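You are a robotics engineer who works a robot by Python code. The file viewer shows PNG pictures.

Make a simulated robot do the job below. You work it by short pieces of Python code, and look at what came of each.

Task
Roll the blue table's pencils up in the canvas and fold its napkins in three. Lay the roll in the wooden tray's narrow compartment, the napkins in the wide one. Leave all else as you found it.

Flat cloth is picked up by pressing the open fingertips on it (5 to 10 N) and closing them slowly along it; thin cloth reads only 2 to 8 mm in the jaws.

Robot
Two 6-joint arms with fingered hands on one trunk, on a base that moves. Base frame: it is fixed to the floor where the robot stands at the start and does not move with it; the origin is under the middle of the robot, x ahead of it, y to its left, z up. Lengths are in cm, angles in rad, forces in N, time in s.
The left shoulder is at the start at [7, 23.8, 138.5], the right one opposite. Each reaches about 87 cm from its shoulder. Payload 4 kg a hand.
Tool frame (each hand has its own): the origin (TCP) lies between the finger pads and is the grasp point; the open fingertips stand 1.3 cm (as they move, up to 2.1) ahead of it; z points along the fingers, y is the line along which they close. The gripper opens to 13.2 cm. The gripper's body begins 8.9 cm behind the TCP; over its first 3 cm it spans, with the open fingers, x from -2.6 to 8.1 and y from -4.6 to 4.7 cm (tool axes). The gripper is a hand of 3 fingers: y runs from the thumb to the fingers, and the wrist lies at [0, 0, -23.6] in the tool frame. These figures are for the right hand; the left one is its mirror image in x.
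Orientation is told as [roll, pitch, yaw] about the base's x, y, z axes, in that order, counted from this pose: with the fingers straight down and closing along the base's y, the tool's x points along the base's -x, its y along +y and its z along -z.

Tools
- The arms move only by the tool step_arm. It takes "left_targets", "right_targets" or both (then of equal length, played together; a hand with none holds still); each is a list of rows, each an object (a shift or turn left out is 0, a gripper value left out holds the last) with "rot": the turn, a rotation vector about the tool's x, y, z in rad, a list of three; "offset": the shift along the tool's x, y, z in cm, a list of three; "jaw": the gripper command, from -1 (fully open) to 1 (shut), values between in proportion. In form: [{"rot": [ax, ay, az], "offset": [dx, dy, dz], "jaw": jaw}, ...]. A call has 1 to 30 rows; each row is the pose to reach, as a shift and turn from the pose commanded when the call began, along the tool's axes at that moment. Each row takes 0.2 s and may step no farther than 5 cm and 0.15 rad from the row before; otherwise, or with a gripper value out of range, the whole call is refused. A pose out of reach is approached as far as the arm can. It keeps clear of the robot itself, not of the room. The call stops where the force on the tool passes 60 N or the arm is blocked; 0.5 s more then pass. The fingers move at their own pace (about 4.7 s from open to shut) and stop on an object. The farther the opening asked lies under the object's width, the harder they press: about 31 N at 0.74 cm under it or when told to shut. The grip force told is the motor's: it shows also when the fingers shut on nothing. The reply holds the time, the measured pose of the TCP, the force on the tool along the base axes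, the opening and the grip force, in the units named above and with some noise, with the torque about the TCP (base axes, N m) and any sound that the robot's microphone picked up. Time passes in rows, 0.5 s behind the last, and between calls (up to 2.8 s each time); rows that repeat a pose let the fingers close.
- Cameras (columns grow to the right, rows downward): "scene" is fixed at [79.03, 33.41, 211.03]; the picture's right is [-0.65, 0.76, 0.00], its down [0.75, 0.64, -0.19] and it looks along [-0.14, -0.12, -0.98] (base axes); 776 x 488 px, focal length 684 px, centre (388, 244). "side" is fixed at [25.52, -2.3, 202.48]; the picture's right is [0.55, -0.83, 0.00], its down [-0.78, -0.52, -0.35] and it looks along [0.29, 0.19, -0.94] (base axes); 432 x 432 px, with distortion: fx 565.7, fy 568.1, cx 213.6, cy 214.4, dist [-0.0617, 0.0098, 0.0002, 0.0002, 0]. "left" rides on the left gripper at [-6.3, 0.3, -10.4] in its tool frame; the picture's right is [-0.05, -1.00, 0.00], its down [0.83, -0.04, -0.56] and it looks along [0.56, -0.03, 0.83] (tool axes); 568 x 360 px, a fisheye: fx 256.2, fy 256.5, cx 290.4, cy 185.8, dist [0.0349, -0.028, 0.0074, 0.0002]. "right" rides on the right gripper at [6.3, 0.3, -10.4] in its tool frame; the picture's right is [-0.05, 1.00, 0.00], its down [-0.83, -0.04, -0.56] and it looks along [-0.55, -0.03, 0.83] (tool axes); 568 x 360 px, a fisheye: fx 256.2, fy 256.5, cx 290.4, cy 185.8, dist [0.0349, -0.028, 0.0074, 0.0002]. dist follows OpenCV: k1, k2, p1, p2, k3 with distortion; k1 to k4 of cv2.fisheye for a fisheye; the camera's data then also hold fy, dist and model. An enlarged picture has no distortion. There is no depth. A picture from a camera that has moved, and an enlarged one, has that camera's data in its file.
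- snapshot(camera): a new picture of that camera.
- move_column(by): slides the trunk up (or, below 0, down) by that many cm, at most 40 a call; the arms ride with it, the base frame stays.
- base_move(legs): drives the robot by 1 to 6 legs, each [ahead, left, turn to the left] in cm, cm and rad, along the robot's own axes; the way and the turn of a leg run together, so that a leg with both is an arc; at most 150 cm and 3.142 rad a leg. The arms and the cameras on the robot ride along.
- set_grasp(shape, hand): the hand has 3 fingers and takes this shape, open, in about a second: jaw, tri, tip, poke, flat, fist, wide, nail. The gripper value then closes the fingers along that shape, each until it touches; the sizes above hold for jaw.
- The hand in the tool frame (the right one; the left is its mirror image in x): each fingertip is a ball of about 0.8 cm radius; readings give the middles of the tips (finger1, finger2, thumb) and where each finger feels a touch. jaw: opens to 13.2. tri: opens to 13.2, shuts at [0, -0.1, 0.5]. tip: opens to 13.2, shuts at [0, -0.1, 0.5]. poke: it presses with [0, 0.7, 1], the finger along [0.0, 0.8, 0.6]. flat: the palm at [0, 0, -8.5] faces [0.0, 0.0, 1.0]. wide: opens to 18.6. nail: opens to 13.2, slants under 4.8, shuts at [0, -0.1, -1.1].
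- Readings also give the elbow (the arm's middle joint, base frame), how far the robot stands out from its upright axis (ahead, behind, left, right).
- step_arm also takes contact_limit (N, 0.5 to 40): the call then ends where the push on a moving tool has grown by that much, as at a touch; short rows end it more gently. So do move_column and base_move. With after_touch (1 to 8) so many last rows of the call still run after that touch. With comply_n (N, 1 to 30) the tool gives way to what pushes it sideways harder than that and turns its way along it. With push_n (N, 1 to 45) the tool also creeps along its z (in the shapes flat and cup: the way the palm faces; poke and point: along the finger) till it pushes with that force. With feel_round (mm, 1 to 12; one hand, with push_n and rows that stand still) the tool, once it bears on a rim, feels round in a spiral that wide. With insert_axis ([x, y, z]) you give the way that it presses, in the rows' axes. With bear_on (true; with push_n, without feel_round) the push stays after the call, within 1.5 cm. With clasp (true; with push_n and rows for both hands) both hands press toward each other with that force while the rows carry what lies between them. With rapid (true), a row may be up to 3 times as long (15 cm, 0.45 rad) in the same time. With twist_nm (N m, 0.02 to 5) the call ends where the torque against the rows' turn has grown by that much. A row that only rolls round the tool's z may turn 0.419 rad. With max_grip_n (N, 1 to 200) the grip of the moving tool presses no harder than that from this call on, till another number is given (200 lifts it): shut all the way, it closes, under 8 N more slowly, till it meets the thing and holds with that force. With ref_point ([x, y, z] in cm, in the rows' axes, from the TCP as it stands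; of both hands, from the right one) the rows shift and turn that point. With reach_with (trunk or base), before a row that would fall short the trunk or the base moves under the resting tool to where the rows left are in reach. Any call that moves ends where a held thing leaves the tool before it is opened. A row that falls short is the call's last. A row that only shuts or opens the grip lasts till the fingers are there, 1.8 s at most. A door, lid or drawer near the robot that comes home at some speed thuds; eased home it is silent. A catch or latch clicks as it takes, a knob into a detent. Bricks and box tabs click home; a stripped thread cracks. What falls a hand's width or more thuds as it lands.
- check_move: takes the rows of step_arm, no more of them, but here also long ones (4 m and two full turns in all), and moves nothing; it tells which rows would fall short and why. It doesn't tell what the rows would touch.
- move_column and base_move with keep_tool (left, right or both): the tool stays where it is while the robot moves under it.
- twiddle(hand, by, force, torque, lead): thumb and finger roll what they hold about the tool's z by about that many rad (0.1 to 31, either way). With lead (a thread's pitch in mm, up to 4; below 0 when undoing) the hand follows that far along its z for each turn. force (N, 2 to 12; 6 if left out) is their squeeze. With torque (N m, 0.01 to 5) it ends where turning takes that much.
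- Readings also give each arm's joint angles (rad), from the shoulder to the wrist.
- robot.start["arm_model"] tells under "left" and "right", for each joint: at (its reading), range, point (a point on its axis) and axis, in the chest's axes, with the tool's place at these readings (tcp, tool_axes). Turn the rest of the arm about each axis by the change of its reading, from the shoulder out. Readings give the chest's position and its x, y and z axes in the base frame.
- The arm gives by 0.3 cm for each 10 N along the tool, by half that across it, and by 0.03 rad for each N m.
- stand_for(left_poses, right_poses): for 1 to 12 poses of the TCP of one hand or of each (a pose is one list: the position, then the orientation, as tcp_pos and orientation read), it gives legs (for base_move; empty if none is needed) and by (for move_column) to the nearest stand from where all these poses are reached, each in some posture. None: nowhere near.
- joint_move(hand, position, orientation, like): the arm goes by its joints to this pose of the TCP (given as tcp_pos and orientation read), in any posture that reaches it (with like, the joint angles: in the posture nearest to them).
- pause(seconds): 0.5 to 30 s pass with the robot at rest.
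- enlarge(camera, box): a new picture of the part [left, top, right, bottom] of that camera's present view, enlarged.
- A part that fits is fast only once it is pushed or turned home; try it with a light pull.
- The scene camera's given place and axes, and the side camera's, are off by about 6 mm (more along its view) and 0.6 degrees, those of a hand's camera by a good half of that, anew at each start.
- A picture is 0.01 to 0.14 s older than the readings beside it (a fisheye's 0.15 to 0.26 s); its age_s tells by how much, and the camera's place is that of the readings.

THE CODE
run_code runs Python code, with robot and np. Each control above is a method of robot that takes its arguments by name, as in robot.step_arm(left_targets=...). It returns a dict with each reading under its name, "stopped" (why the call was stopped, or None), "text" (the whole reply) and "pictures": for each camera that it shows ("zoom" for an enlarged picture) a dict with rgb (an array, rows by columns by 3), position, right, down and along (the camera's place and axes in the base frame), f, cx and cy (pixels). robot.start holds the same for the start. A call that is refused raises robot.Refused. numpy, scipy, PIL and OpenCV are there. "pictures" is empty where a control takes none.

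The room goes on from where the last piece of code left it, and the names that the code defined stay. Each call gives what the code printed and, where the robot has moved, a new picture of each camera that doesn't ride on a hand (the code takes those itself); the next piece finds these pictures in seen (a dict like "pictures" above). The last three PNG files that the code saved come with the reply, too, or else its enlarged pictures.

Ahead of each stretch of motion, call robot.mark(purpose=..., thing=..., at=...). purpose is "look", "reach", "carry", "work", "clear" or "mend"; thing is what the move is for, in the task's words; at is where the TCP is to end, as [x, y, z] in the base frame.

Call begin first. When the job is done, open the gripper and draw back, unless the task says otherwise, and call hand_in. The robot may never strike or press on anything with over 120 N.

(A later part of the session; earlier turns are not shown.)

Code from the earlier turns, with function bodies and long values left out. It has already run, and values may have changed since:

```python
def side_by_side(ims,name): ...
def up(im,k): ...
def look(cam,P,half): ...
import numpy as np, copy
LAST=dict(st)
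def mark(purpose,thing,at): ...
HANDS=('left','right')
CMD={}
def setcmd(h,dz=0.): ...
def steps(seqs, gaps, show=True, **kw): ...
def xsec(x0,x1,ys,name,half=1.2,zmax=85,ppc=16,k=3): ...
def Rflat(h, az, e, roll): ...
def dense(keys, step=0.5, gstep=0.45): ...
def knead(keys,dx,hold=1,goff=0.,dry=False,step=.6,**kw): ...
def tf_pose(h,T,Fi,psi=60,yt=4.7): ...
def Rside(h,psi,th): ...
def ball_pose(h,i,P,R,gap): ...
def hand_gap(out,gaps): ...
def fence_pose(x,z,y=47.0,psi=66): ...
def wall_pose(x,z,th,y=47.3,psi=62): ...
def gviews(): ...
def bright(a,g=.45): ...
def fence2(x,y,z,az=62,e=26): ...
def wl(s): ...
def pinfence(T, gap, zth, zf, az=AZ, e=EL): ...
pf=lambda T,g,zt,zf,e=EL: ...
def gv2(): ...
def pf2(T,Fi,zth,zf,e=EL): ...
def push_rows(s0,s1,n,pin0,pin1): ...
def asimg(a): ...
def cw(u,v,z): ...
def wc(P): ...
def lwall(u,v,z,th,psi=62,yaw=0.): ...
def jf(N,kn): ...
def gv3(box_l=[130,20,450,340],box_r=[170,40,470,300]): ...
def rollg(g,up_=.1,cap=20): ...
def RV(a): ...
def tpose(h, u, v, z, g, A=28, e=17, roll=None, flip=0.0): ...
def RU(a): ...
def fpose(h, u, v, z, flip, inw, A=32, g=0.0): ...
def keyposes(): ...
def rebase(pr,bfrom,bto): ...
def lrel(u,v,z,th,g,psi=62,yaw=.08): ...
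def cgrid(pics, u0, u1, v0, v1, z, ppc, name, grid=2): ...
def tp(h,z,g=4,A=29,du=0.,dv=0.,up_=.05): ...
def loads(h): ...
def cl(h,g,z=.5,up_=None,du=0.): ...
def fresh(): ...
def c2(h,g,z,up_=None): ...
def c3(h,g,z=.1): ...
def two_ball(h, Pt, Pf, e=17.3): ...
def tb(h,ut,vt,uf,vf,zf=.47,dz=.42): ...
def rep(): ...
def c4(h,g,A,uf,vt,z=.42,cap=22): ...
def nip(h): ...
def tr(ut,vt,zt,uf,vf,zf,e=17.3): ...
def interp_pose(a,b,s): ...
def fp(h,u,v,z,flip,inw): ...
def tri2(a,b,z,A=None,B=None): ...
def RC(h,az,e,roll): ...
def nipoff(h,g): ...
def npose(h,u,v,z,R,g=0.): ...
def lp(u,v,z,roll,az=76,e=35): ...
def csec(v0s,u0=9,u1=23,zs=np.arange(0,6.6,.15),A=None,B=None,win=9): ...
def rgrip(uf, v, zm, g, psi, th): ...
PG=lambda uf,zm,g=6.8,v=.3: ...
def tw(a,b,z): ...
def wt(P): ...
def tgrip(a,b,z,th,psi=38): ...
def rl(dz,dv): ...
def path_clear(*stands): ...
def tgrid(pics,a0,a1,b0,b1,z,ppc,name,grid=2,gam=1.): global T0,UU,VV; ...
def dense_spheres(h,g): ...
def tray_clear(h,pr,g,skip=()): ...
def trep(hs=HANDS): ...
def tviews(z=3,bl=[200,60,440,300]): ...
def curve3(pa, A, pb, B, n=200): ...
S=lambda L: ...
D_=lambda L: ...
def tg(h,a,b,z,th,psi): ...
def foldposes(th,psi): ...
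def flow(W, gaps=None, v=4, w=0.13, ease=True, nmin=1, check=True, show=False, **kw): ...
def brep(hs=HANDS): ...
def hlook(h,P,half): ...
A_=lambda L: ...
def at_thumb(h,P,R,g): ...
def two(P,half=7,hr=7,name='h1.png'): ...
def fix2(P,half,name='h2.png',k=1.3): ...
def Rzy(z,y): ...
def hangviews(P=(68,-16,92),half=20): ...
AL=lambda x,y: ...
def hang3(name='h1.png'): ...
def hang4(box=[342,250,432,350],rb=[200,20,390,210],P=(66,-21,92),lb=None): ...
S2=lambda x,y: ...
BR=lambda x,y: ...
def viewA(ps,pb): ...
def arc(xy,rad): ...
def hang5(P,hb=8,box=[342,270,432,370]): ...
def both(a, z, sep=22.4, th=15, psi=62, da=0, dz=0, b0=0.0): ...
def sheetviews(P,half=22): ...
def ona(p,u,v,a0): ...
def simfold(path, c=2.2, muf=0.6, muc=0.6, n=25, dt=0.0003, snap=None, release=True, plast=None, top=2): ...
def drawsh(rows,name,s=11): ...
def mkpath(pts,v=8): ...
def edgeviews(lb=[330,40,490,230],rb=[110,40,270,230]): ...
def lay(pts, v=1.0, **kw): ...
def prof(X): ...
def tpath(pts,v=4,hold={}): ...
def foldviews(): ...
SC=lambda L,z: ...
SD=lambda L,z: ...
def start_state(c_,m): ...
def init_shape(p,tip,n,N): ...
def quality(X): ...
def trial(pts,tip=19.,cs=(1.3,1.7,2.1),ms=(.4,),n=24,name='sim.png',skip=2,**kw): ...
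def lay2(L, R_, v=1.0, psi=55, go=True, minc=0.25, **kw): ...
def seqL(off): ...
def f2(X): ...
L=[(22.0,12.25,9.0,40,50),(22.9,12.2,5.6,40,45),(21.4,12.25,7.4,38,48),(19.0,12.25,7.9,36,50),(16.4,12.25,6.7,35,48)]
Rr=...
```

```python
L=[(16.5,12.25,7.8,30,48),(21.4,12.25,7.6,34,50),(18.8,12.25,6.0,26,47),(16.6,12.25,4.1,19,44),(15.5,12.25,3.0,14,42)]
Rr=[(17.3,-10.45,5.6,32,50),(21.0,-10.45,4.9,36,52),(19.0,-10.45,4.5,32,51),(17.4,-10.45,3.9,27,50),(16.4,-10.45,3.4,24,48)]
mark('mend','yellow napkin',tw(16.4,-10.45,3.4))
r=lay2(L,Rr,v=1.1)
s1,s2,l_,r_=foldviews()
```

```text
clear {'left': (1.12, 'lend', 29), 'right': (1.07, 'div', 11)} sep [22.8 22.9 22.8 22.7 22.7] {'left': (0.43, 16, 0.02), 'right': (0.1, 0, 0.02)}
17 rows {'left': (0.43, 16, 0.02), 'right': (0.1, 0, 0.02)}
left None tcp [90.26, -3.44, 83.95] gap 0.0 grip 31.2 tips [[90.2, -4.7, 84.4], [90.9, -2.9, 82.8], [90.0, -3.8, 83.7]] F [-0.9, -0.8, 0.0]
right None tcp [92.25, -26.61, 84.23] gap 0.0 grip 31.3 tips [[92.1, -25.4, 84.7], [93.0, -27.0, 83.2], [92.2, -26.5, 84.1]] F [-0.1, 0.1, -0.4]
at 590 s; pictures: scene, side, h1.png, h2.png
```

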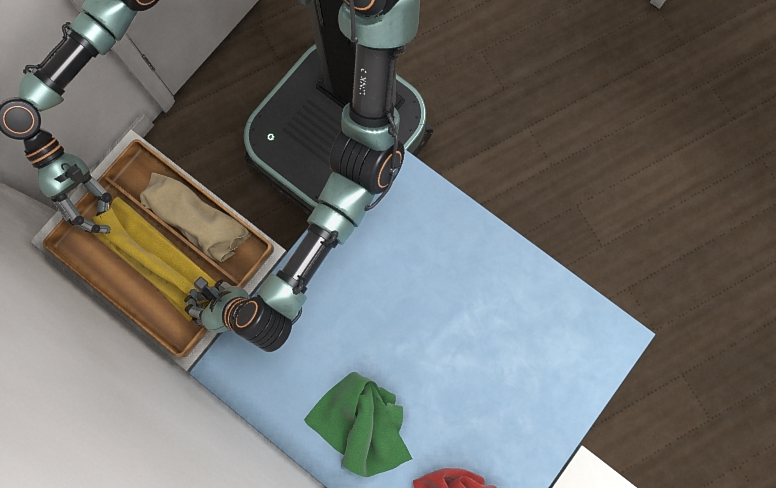

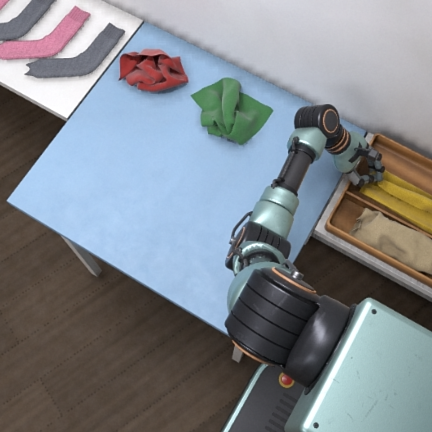

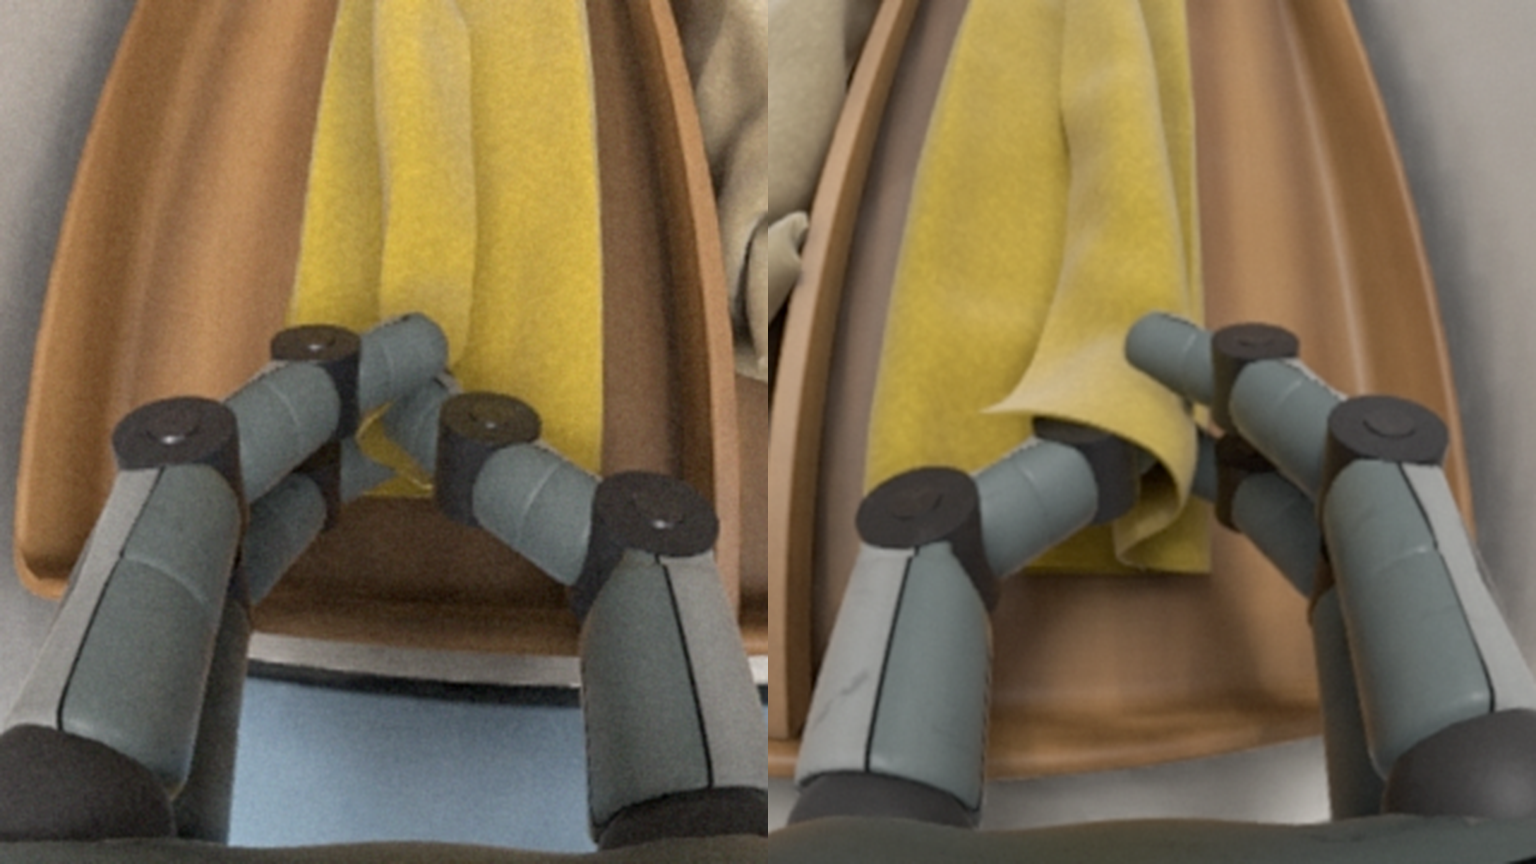

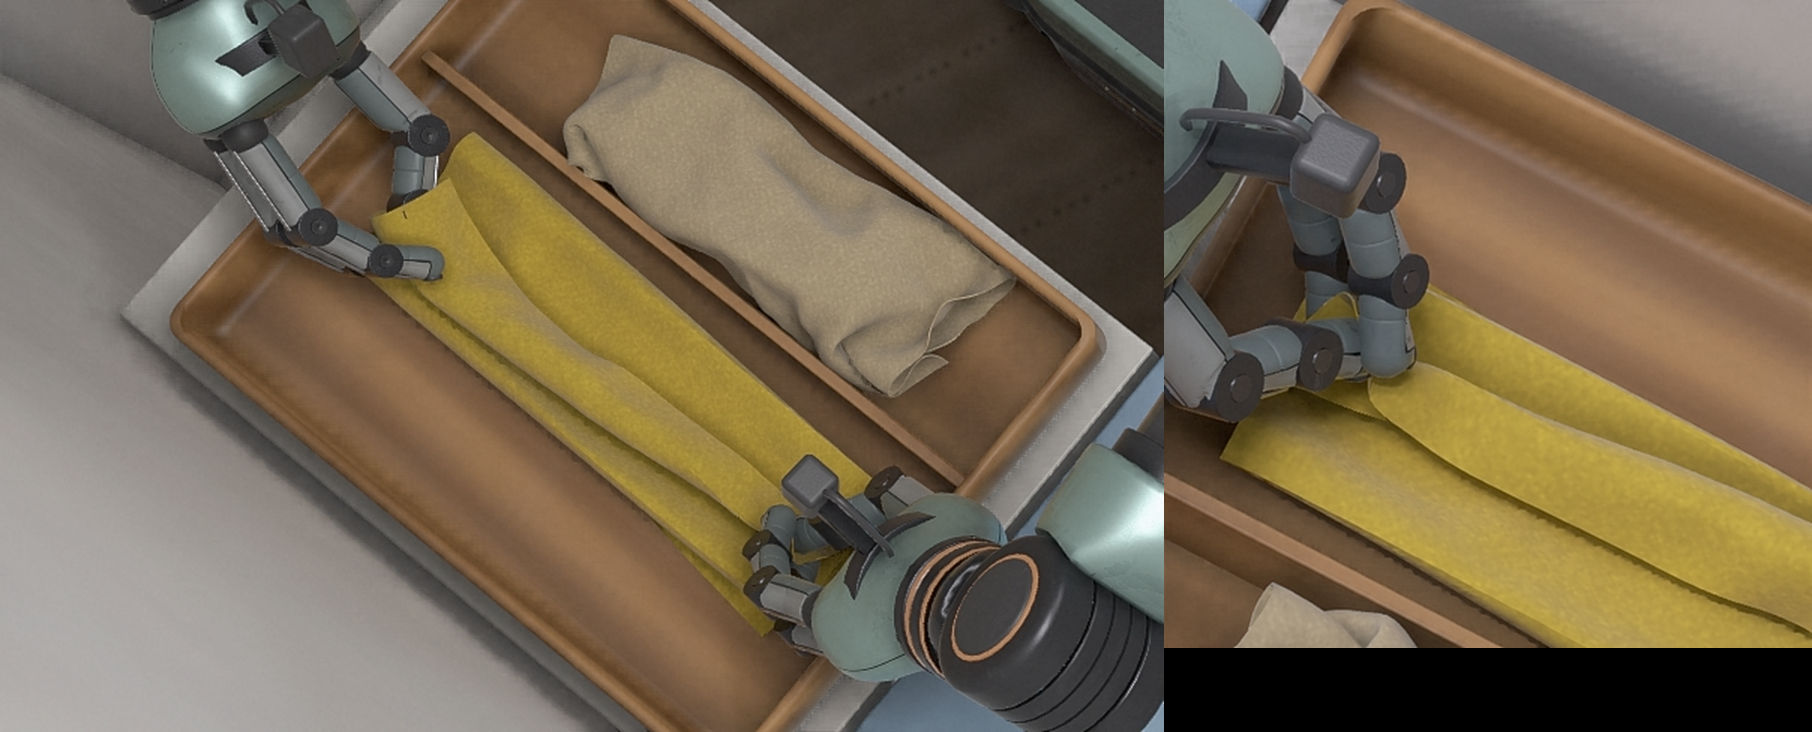

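```python
seqs={}
for h in HANDS:
    p,R=CMD[h]; seqs[h]=[(p-R[:,1]*d+np.array([0,0,u]),R) for d,u in [(.1,0),(.3,.05),(.6,.15),(.9,.25),(1.0,.3),(1.0,.3)]]
    print(h,tray_clear(h,seqs[h][-1],1.6))
mark('clear','yellow napkin',seqs['right'][-1][0])
r=steps(seqs,[1.6]*6,show=False); trep()
s1,s2,l_,r_=foldviews()
```

```text
left (1.14, 'lend', 11)
right (0.83, 'div', 11)
left None gap 1.63 grip 0.1 [[15.89, 11.25, 4.13], [16.37, 13.05, 2.66], [12.96, 12.29, 2.63]] F [-0.9, -0.5, 0.1]
right None gap 1.6 grip 0.1 [[16.58, -9.6, 4.68], [17.36, -11.18, 2.96], [13.84, -10.39, 2.57]] F [-0.5, 0.4, -0.5]
at 593 s; pictures: scene, side, h1.png, h2.png
```

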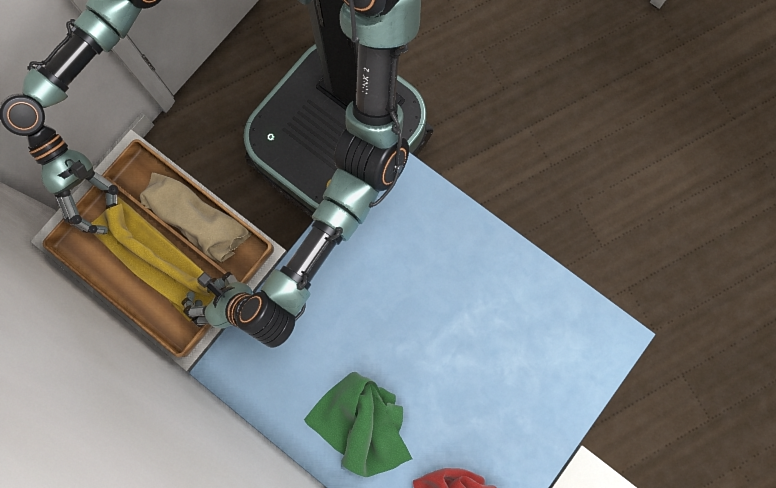

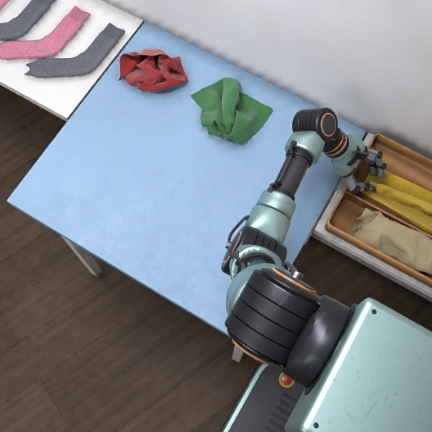

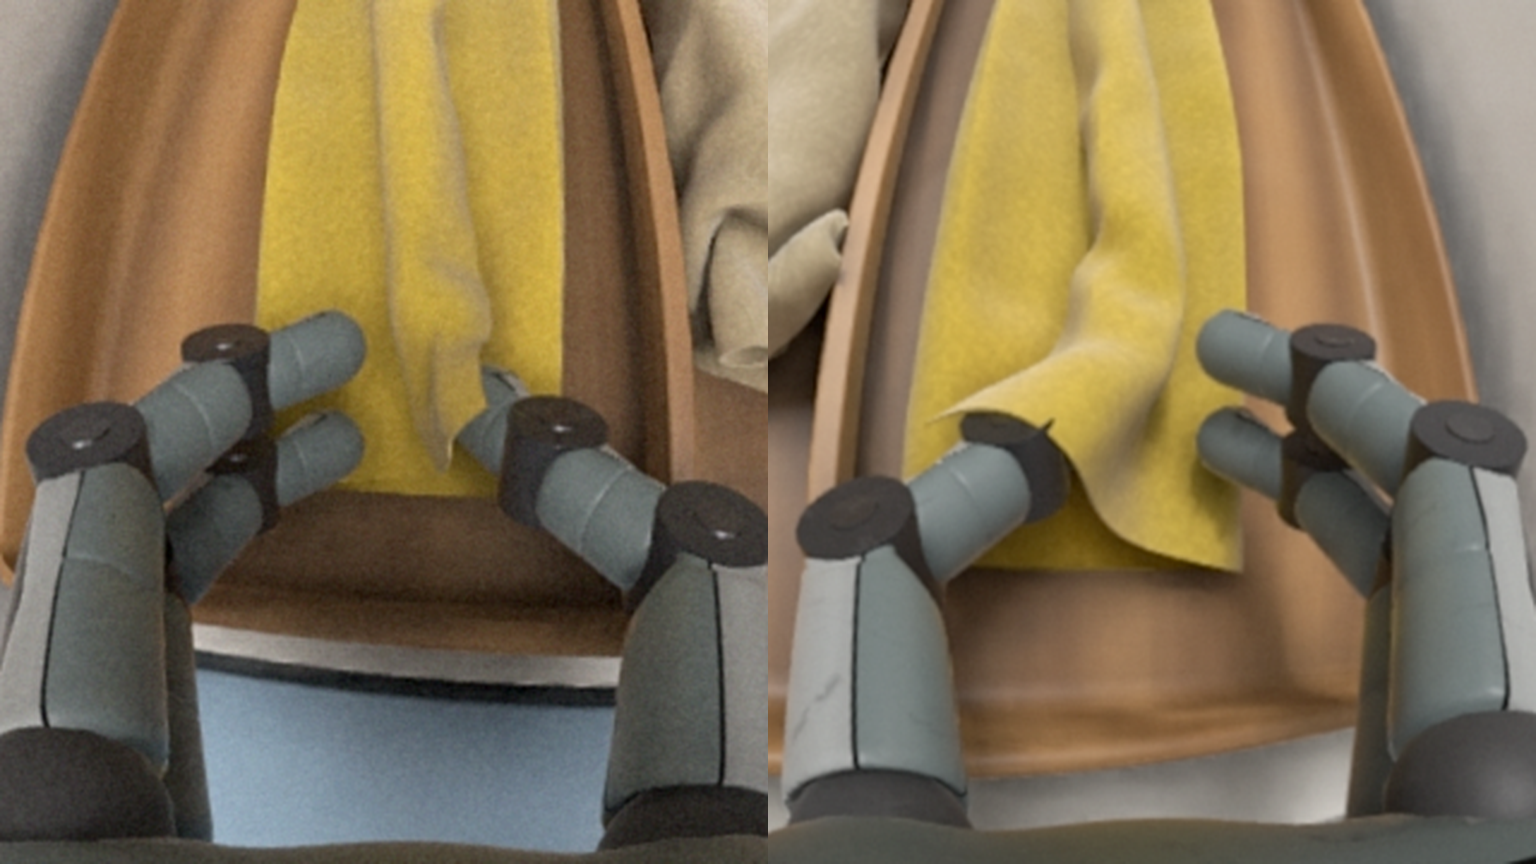

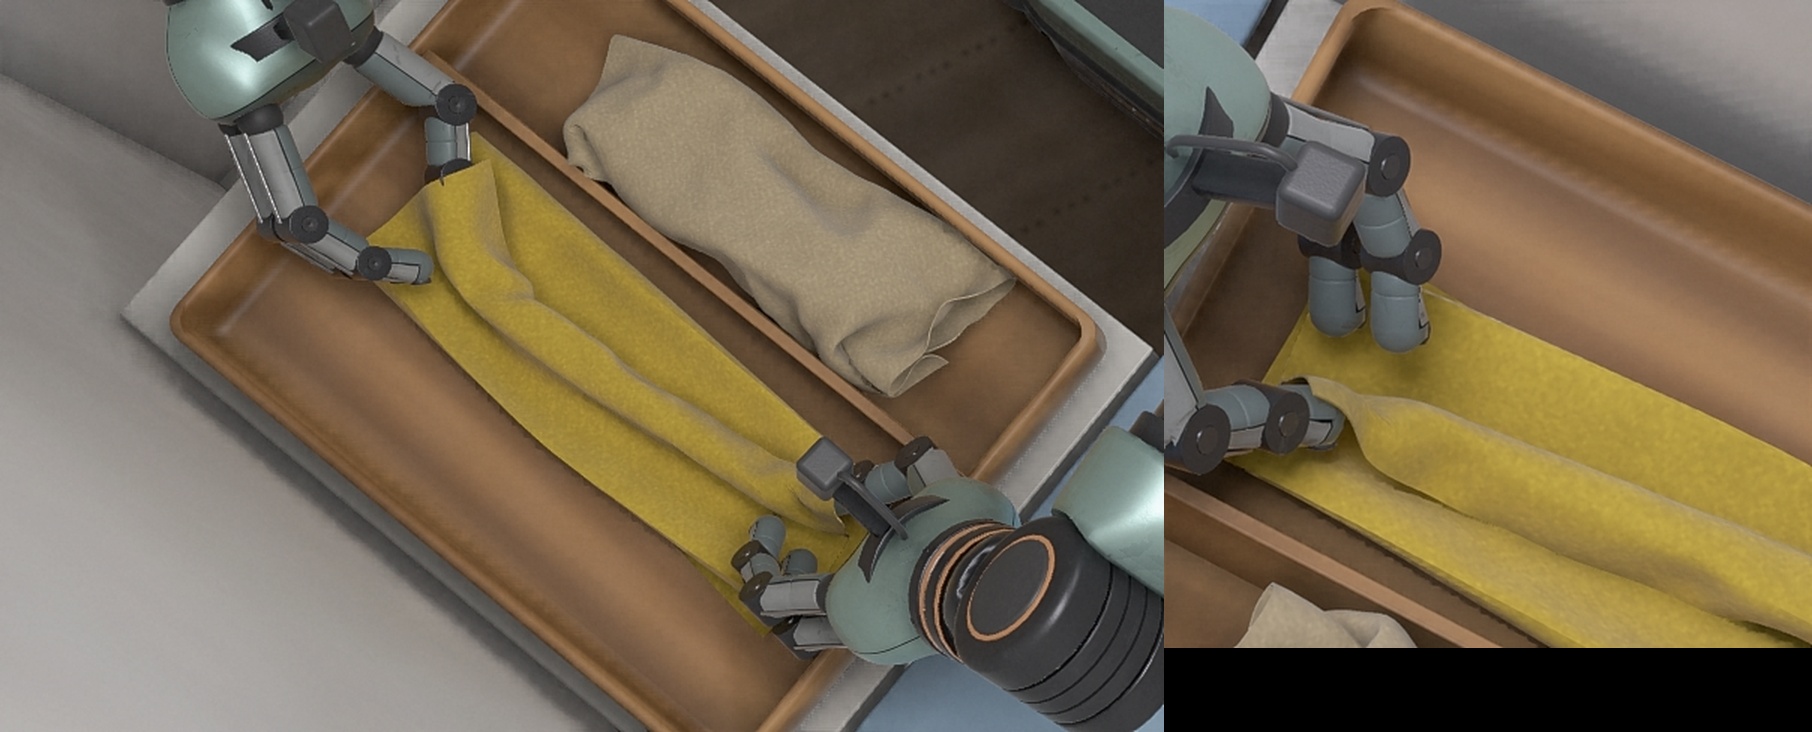

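```python
def tthumb(h,P,th,psi,g): return at_thumb(h,tw(*P),tg(h,0,0,0,th,psi)[1],g)
mark('mend','yellow napkin',tw(13.5,-10.7,3))
W={'left':[tthumb('left',(12.2,12.1,2.4),4,42,1.6)],'right':[tthumb('right',(12.0,-10.7,2.7),6,46,1.6)]}
print([tray_clear(h,W[h][0],1.6) for h in HANDS])
r=flow(W,{'left':1.6,'right':1.6},v=.5,w=.07); trep()
s1,s2,l_,r_=foldviews()
```

```text
[(0.64, 'lend', 30), (0.96, 'div', 35)]
6 rows {'left': (0.43, 5, 0.02), 'right': (0.1, 0, 0.01)}
left None tcp [88.62, -3.71, 83.46] gap 1.63 grip 0.1 tips [[90.2, -4.9, 84.0], [90.3, -3.1, 82.5], [87.0, -4.0, 83.0]] F [-0.8, -0.3, -0.2]
right None tcp [89.57, -26.99, 83.74] gap 1.6 grip 0.1 tips [[91.1, -25.8, 84.4], [91.4, -27.4, 82.6], [87.8, -26.7, 83.3]] F [-0.1, 0.0, -0.4]
left None gap 1.63 grip 0.1 [[15.27, 11.06, 3.39], [15.48, 12.86, 1.86], [12.12, 12.09, 2.43]] F [-0.8, -0.3, -0.2]
right None gap 1.6 grip 0.1 [[15.09, -9.82, 3.84], [15.31, -11.46, 2.02], [11.84, -10.63, 2.68]] F [-0.1, 0.0, -0.4]
at 594 s; pictures: scene, side, h1.png, h2.png
```

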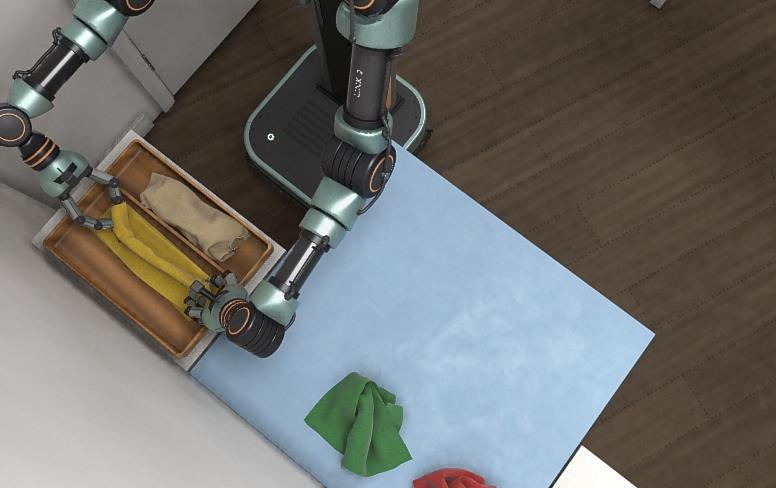

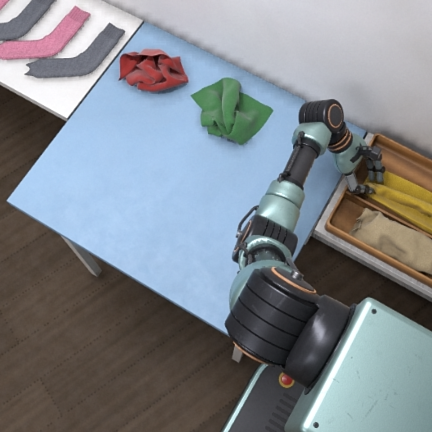

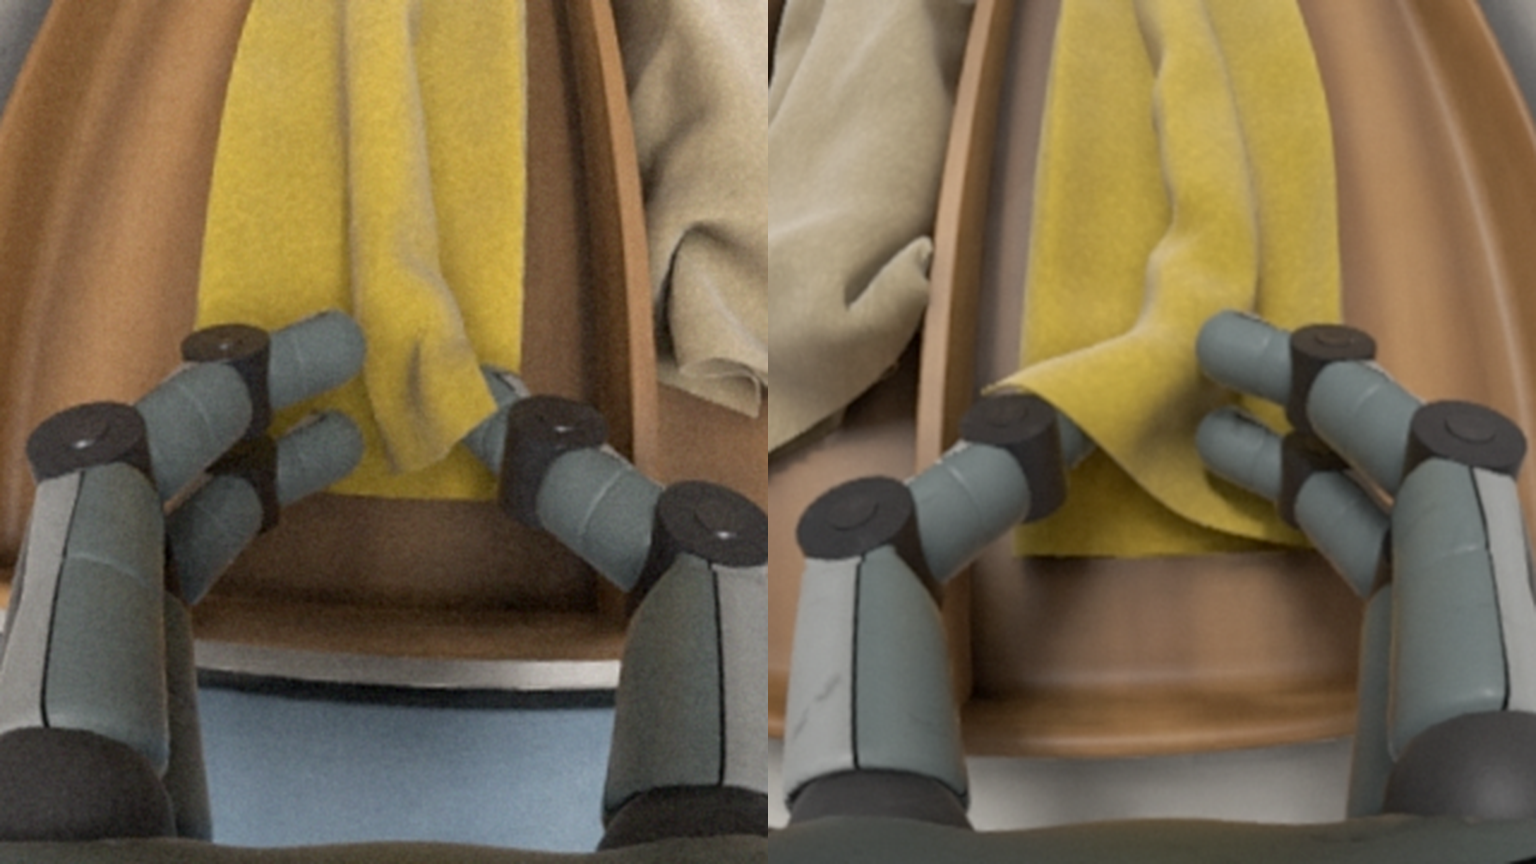

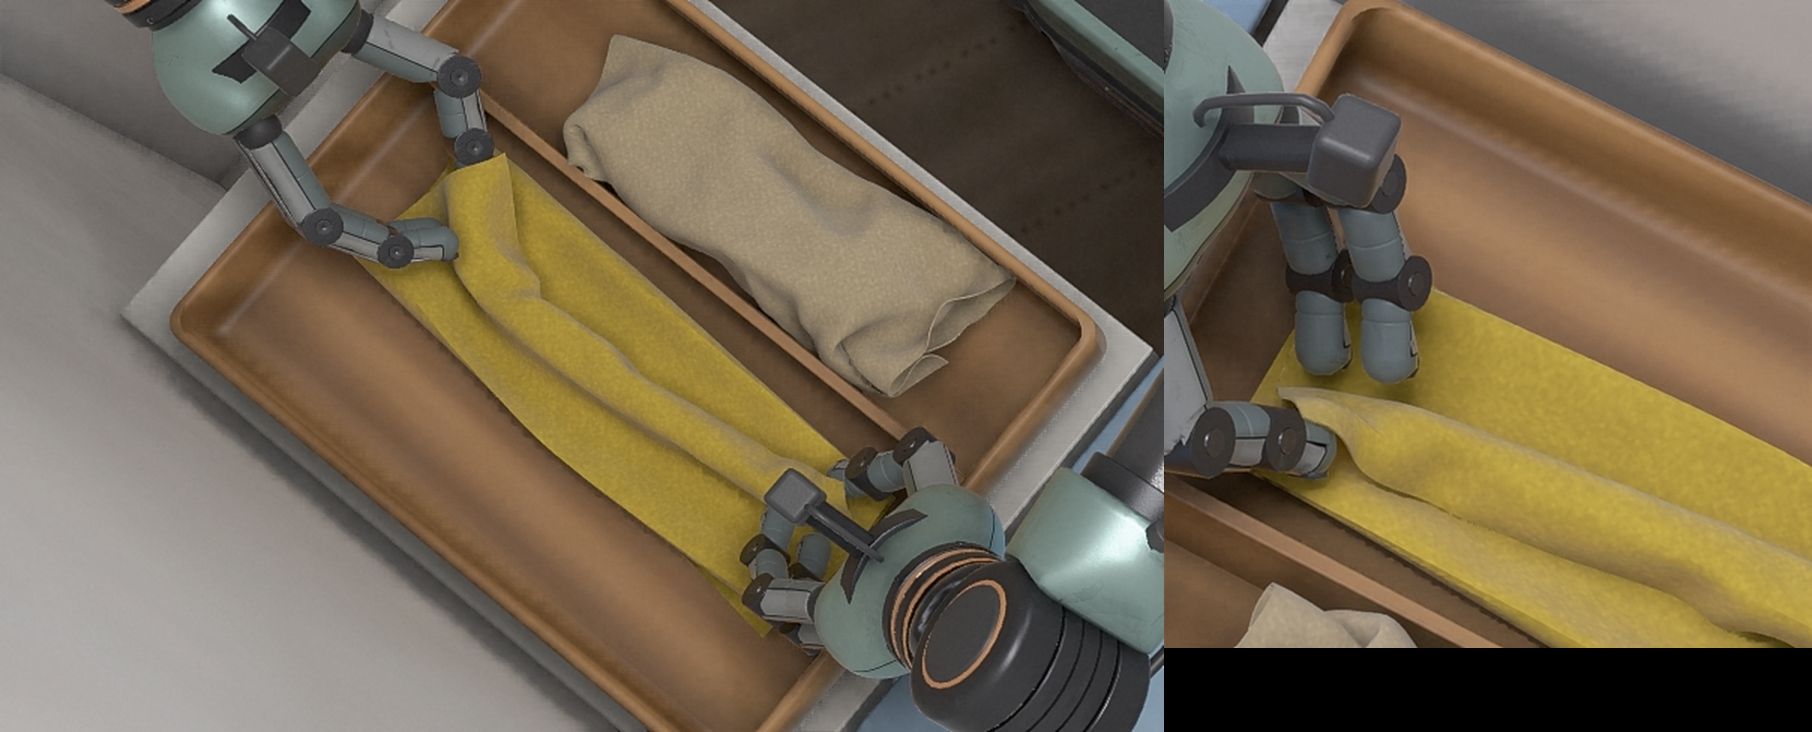

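```python
a=hlook('left',tw(13.2,11.8,2.4),3.5); b=hlook('right',tw(13,-10.6,2.8),4); s2=look('side',tw(13.5,9,2),4.5); s1=look('scene',tw(13.5,-8,2),5)
side_by_side([up(bright(a['rgb'],.75),1.4),up(bright(b['rgb'],.8),1.4)],'h1.png'); side_by_side([up(bright(s2['rgb'],.8),1.7),up(bright(s1['rgb'],.8),1.5)],'h2.png')
```

```text
at 594 s; pictures: h1.png, h2.png
```

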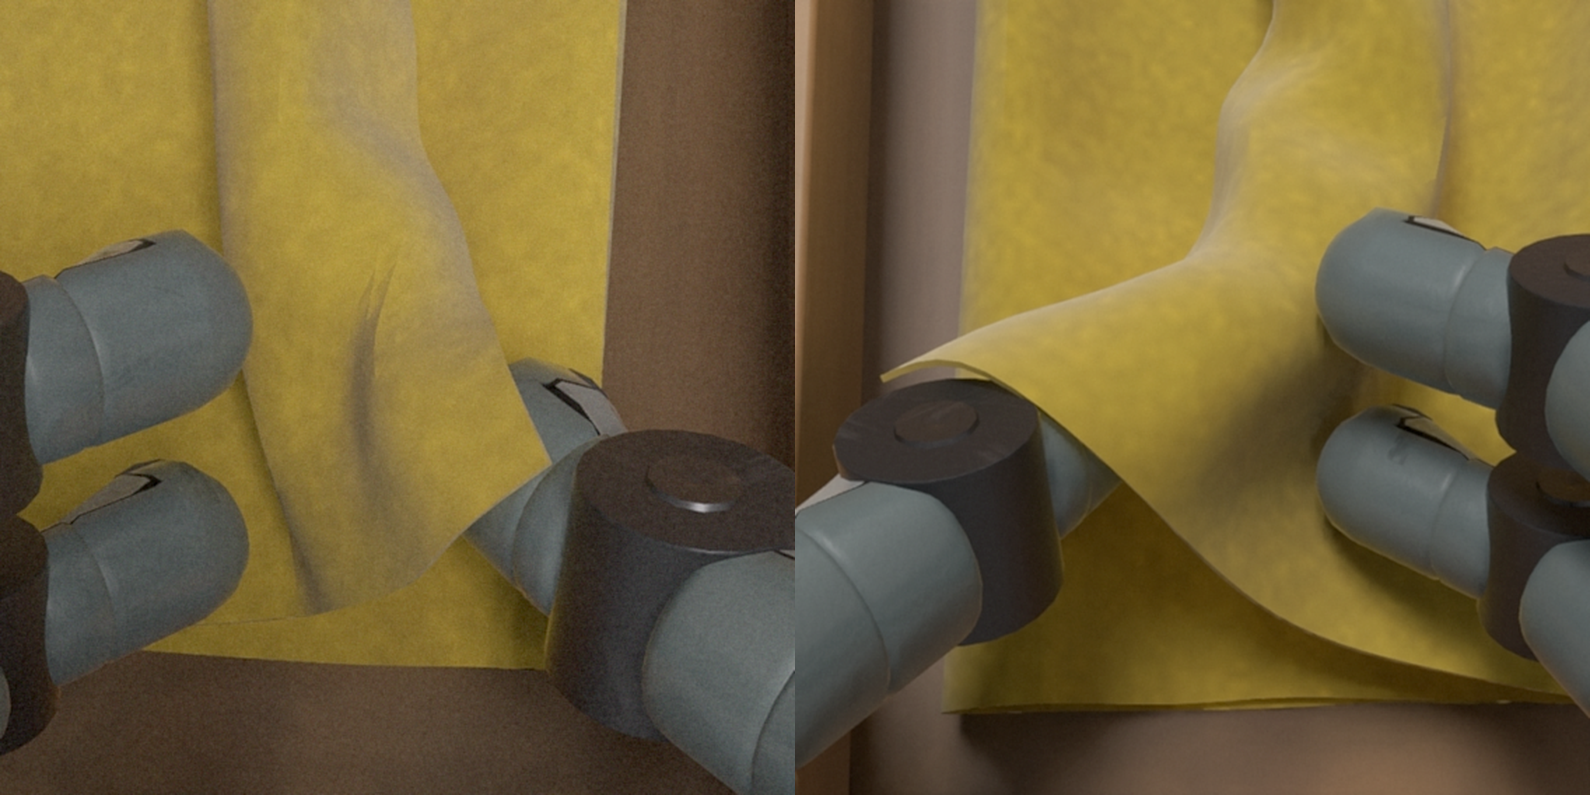

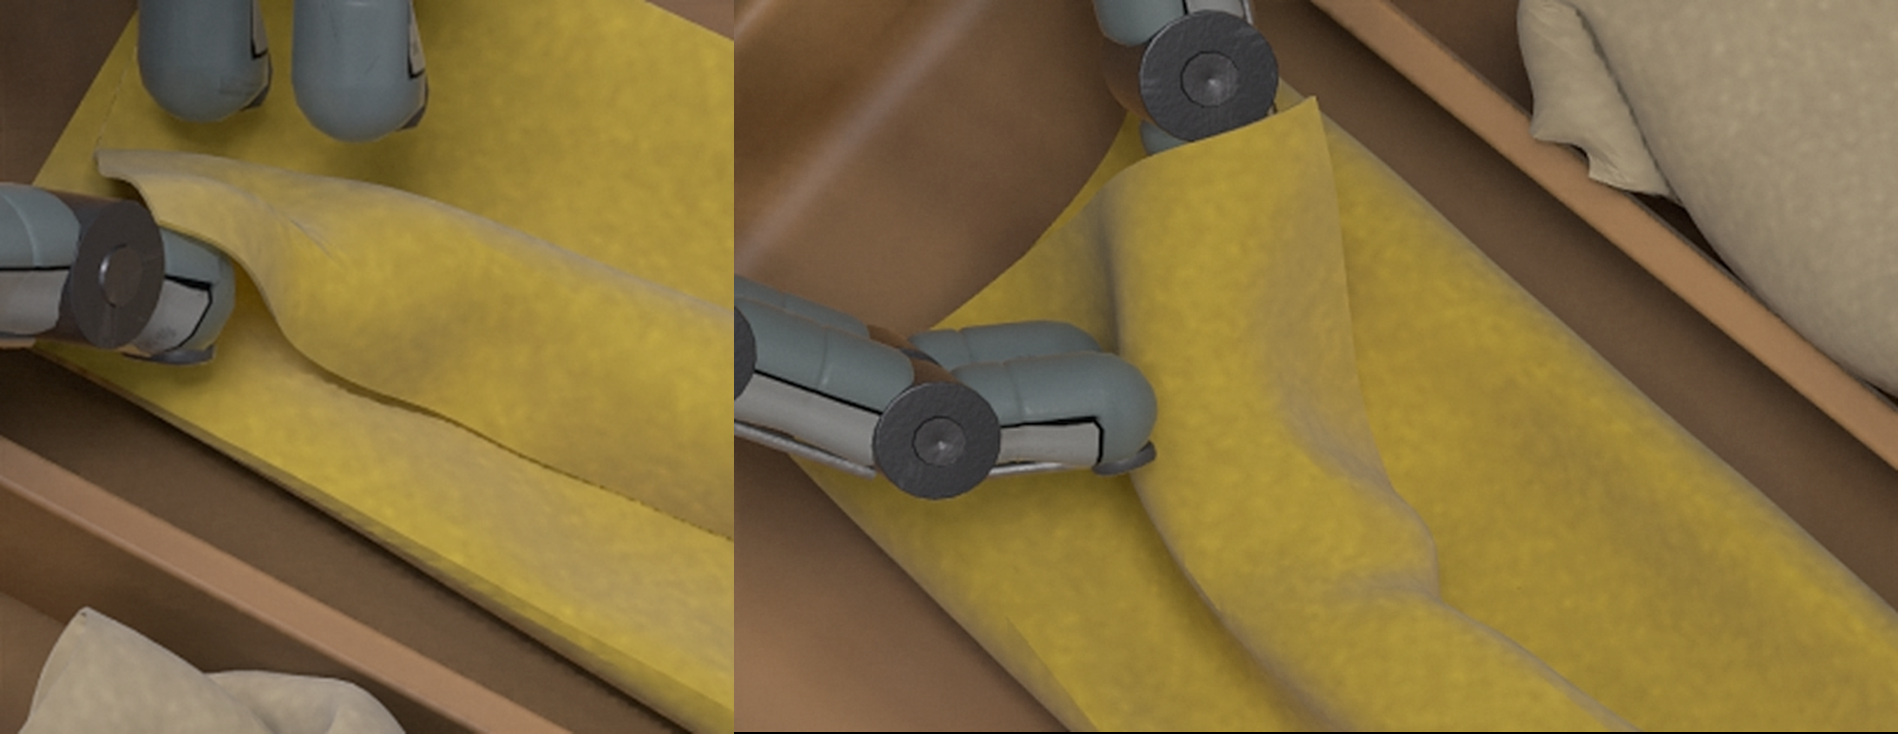

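```python
seqs={}
for h,dz in [('left',-.25),('right',0)]:
    p,R=CMD[h]; seqs[h]=[(p-R[:,1]*d+np.array([0,0,dz*min(1,d/.4)]),R) for d in (.2,.45,.7,.9,1.0,1.0,1.0)]
    print(h,tray_clear(h,seqs[h][1],1.),tray_clear(h,seqs[h][-1],0))
r=steps(seqs,[0]*7,show=False); trep(); print(LAST['left_fingertips'],LAST['right_fingertips'])
ok=all(max(f[1] for f in LAST[h+'_fingertips'][:2])>.3 for h in HANDS); print(ok)
s1,s2,l_,r_=foldviews()
```

```text
left (0.45, 'lend', 30) (0.42, 'lend', 30)
right (0.84, 'div', 35) (0.76, 'div', 35)
left None gap 0.0 grip 30.5 [[13.04, 11.09, 3.01], [13.21, 12.89, 1.37], [12.46, 12.08, 2.22]] F [-0.6, -0.3, 0.3]
right None gap 0.0 grip 31.3 [[12.86, -9.84, 3.49], [13.22, -11.49, 1.83], [12.29, -10.64, 2.67]] F [-0.1, 0.0, -0.3]
[[-1.28, 0.28, 0.51], [1.16, 0.34, 0.53], [-0.04, -0.35, 0.4]] [[1.15, 0.3, 0.54], [-1.21, 0.49, 0.53], [0.05, -0.35, 0.49]]
True
at 596 s; pictures: scene, side, h1.png, h2.png
```

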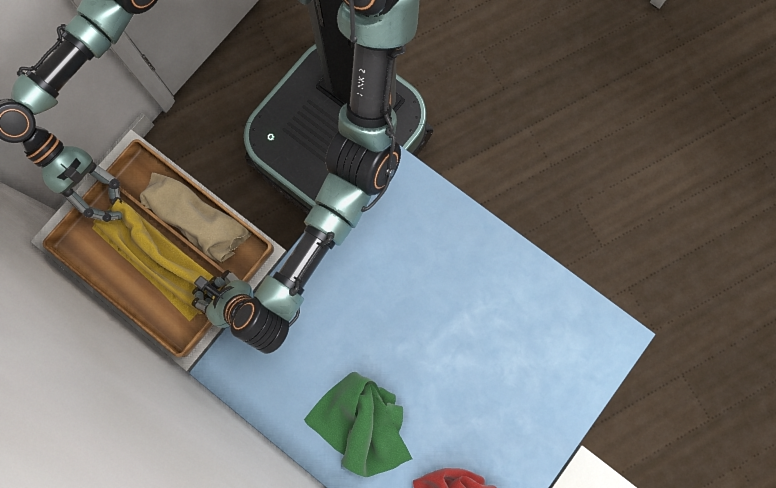

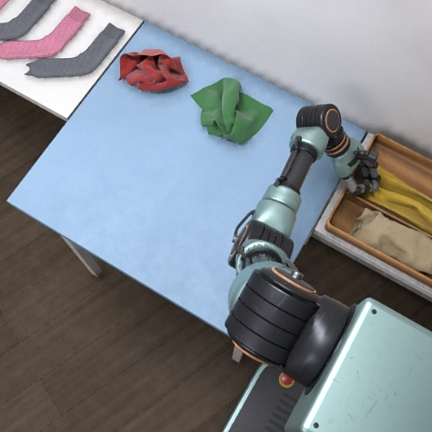

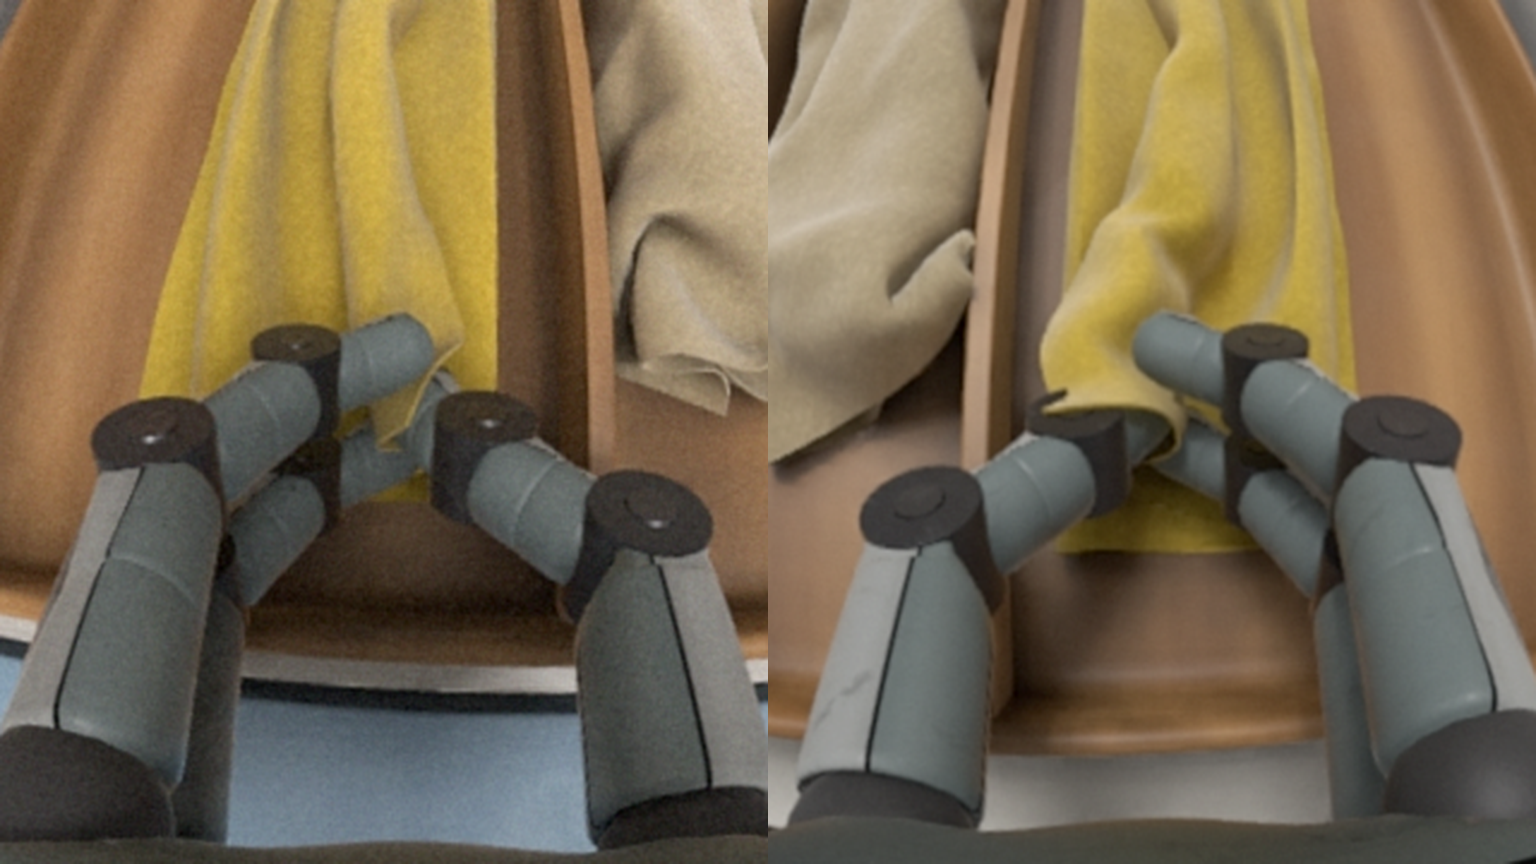

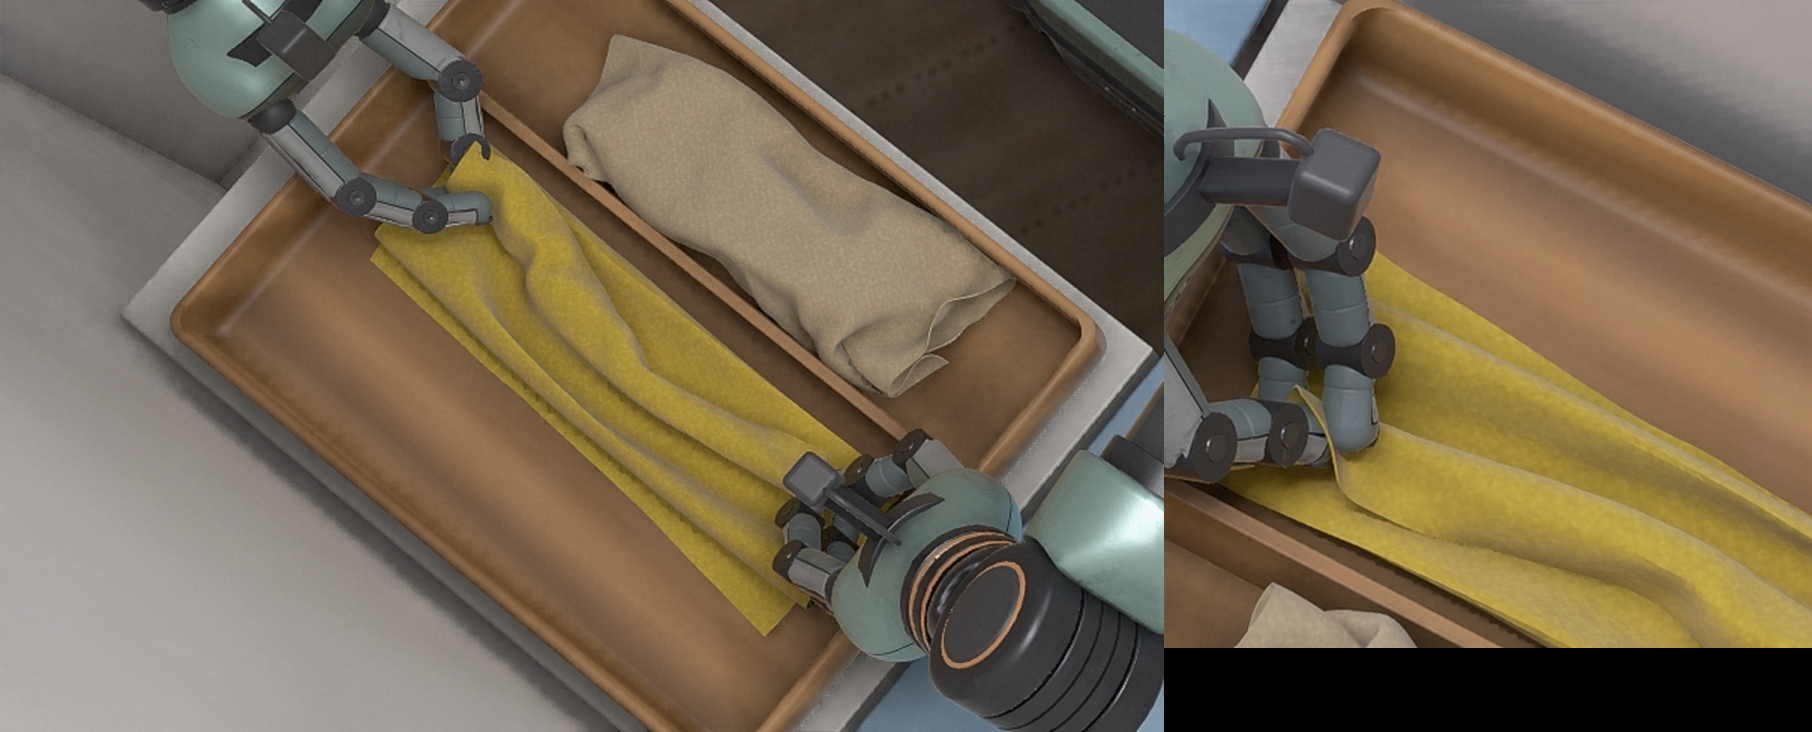

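```python
r=lay2([(14.5,12.3,5.5,8,42),(18.6,12.7,8.6,14,45)],[(14.6,-10.9,5.3,8,46),(18.4,-11.3,8.0,14,47)],v=1.1)
s1,s2,l_,r_=foldviews()
```

```text
clear {'left': (0.8, 'lend', 30), 'right': (1.22, 'div', 35)} sep [23.2 24. ] {'left': (0.43, 0, 0.02), 'right': (0.11, 0, 0.01)}
9 rows {'left': (0.43, 0, 0.02), 'right': (0.11, 0, 0.01)}
left None tcp [93.3, -2.82, 89.48] gap 0.0 grip 31.0 tips [[93.5, -4.1, 90.1], [93.8, -2.3, 88.4], [93.2, -3.1, 89.2]] F [-1.0, -0.2, -0.3]
right None tcp [94.35, -27.35, 88.89] gap 0.0 grip 31.3 tips [[94.5, -26.2, 89.4], [95.2, -27.7, 87.8], [94.1, -27.0, 88.5]] F [-0.2, 0.3, -0.3]
at 601 s; pictures: scene, side, h1.png, h2.png
```

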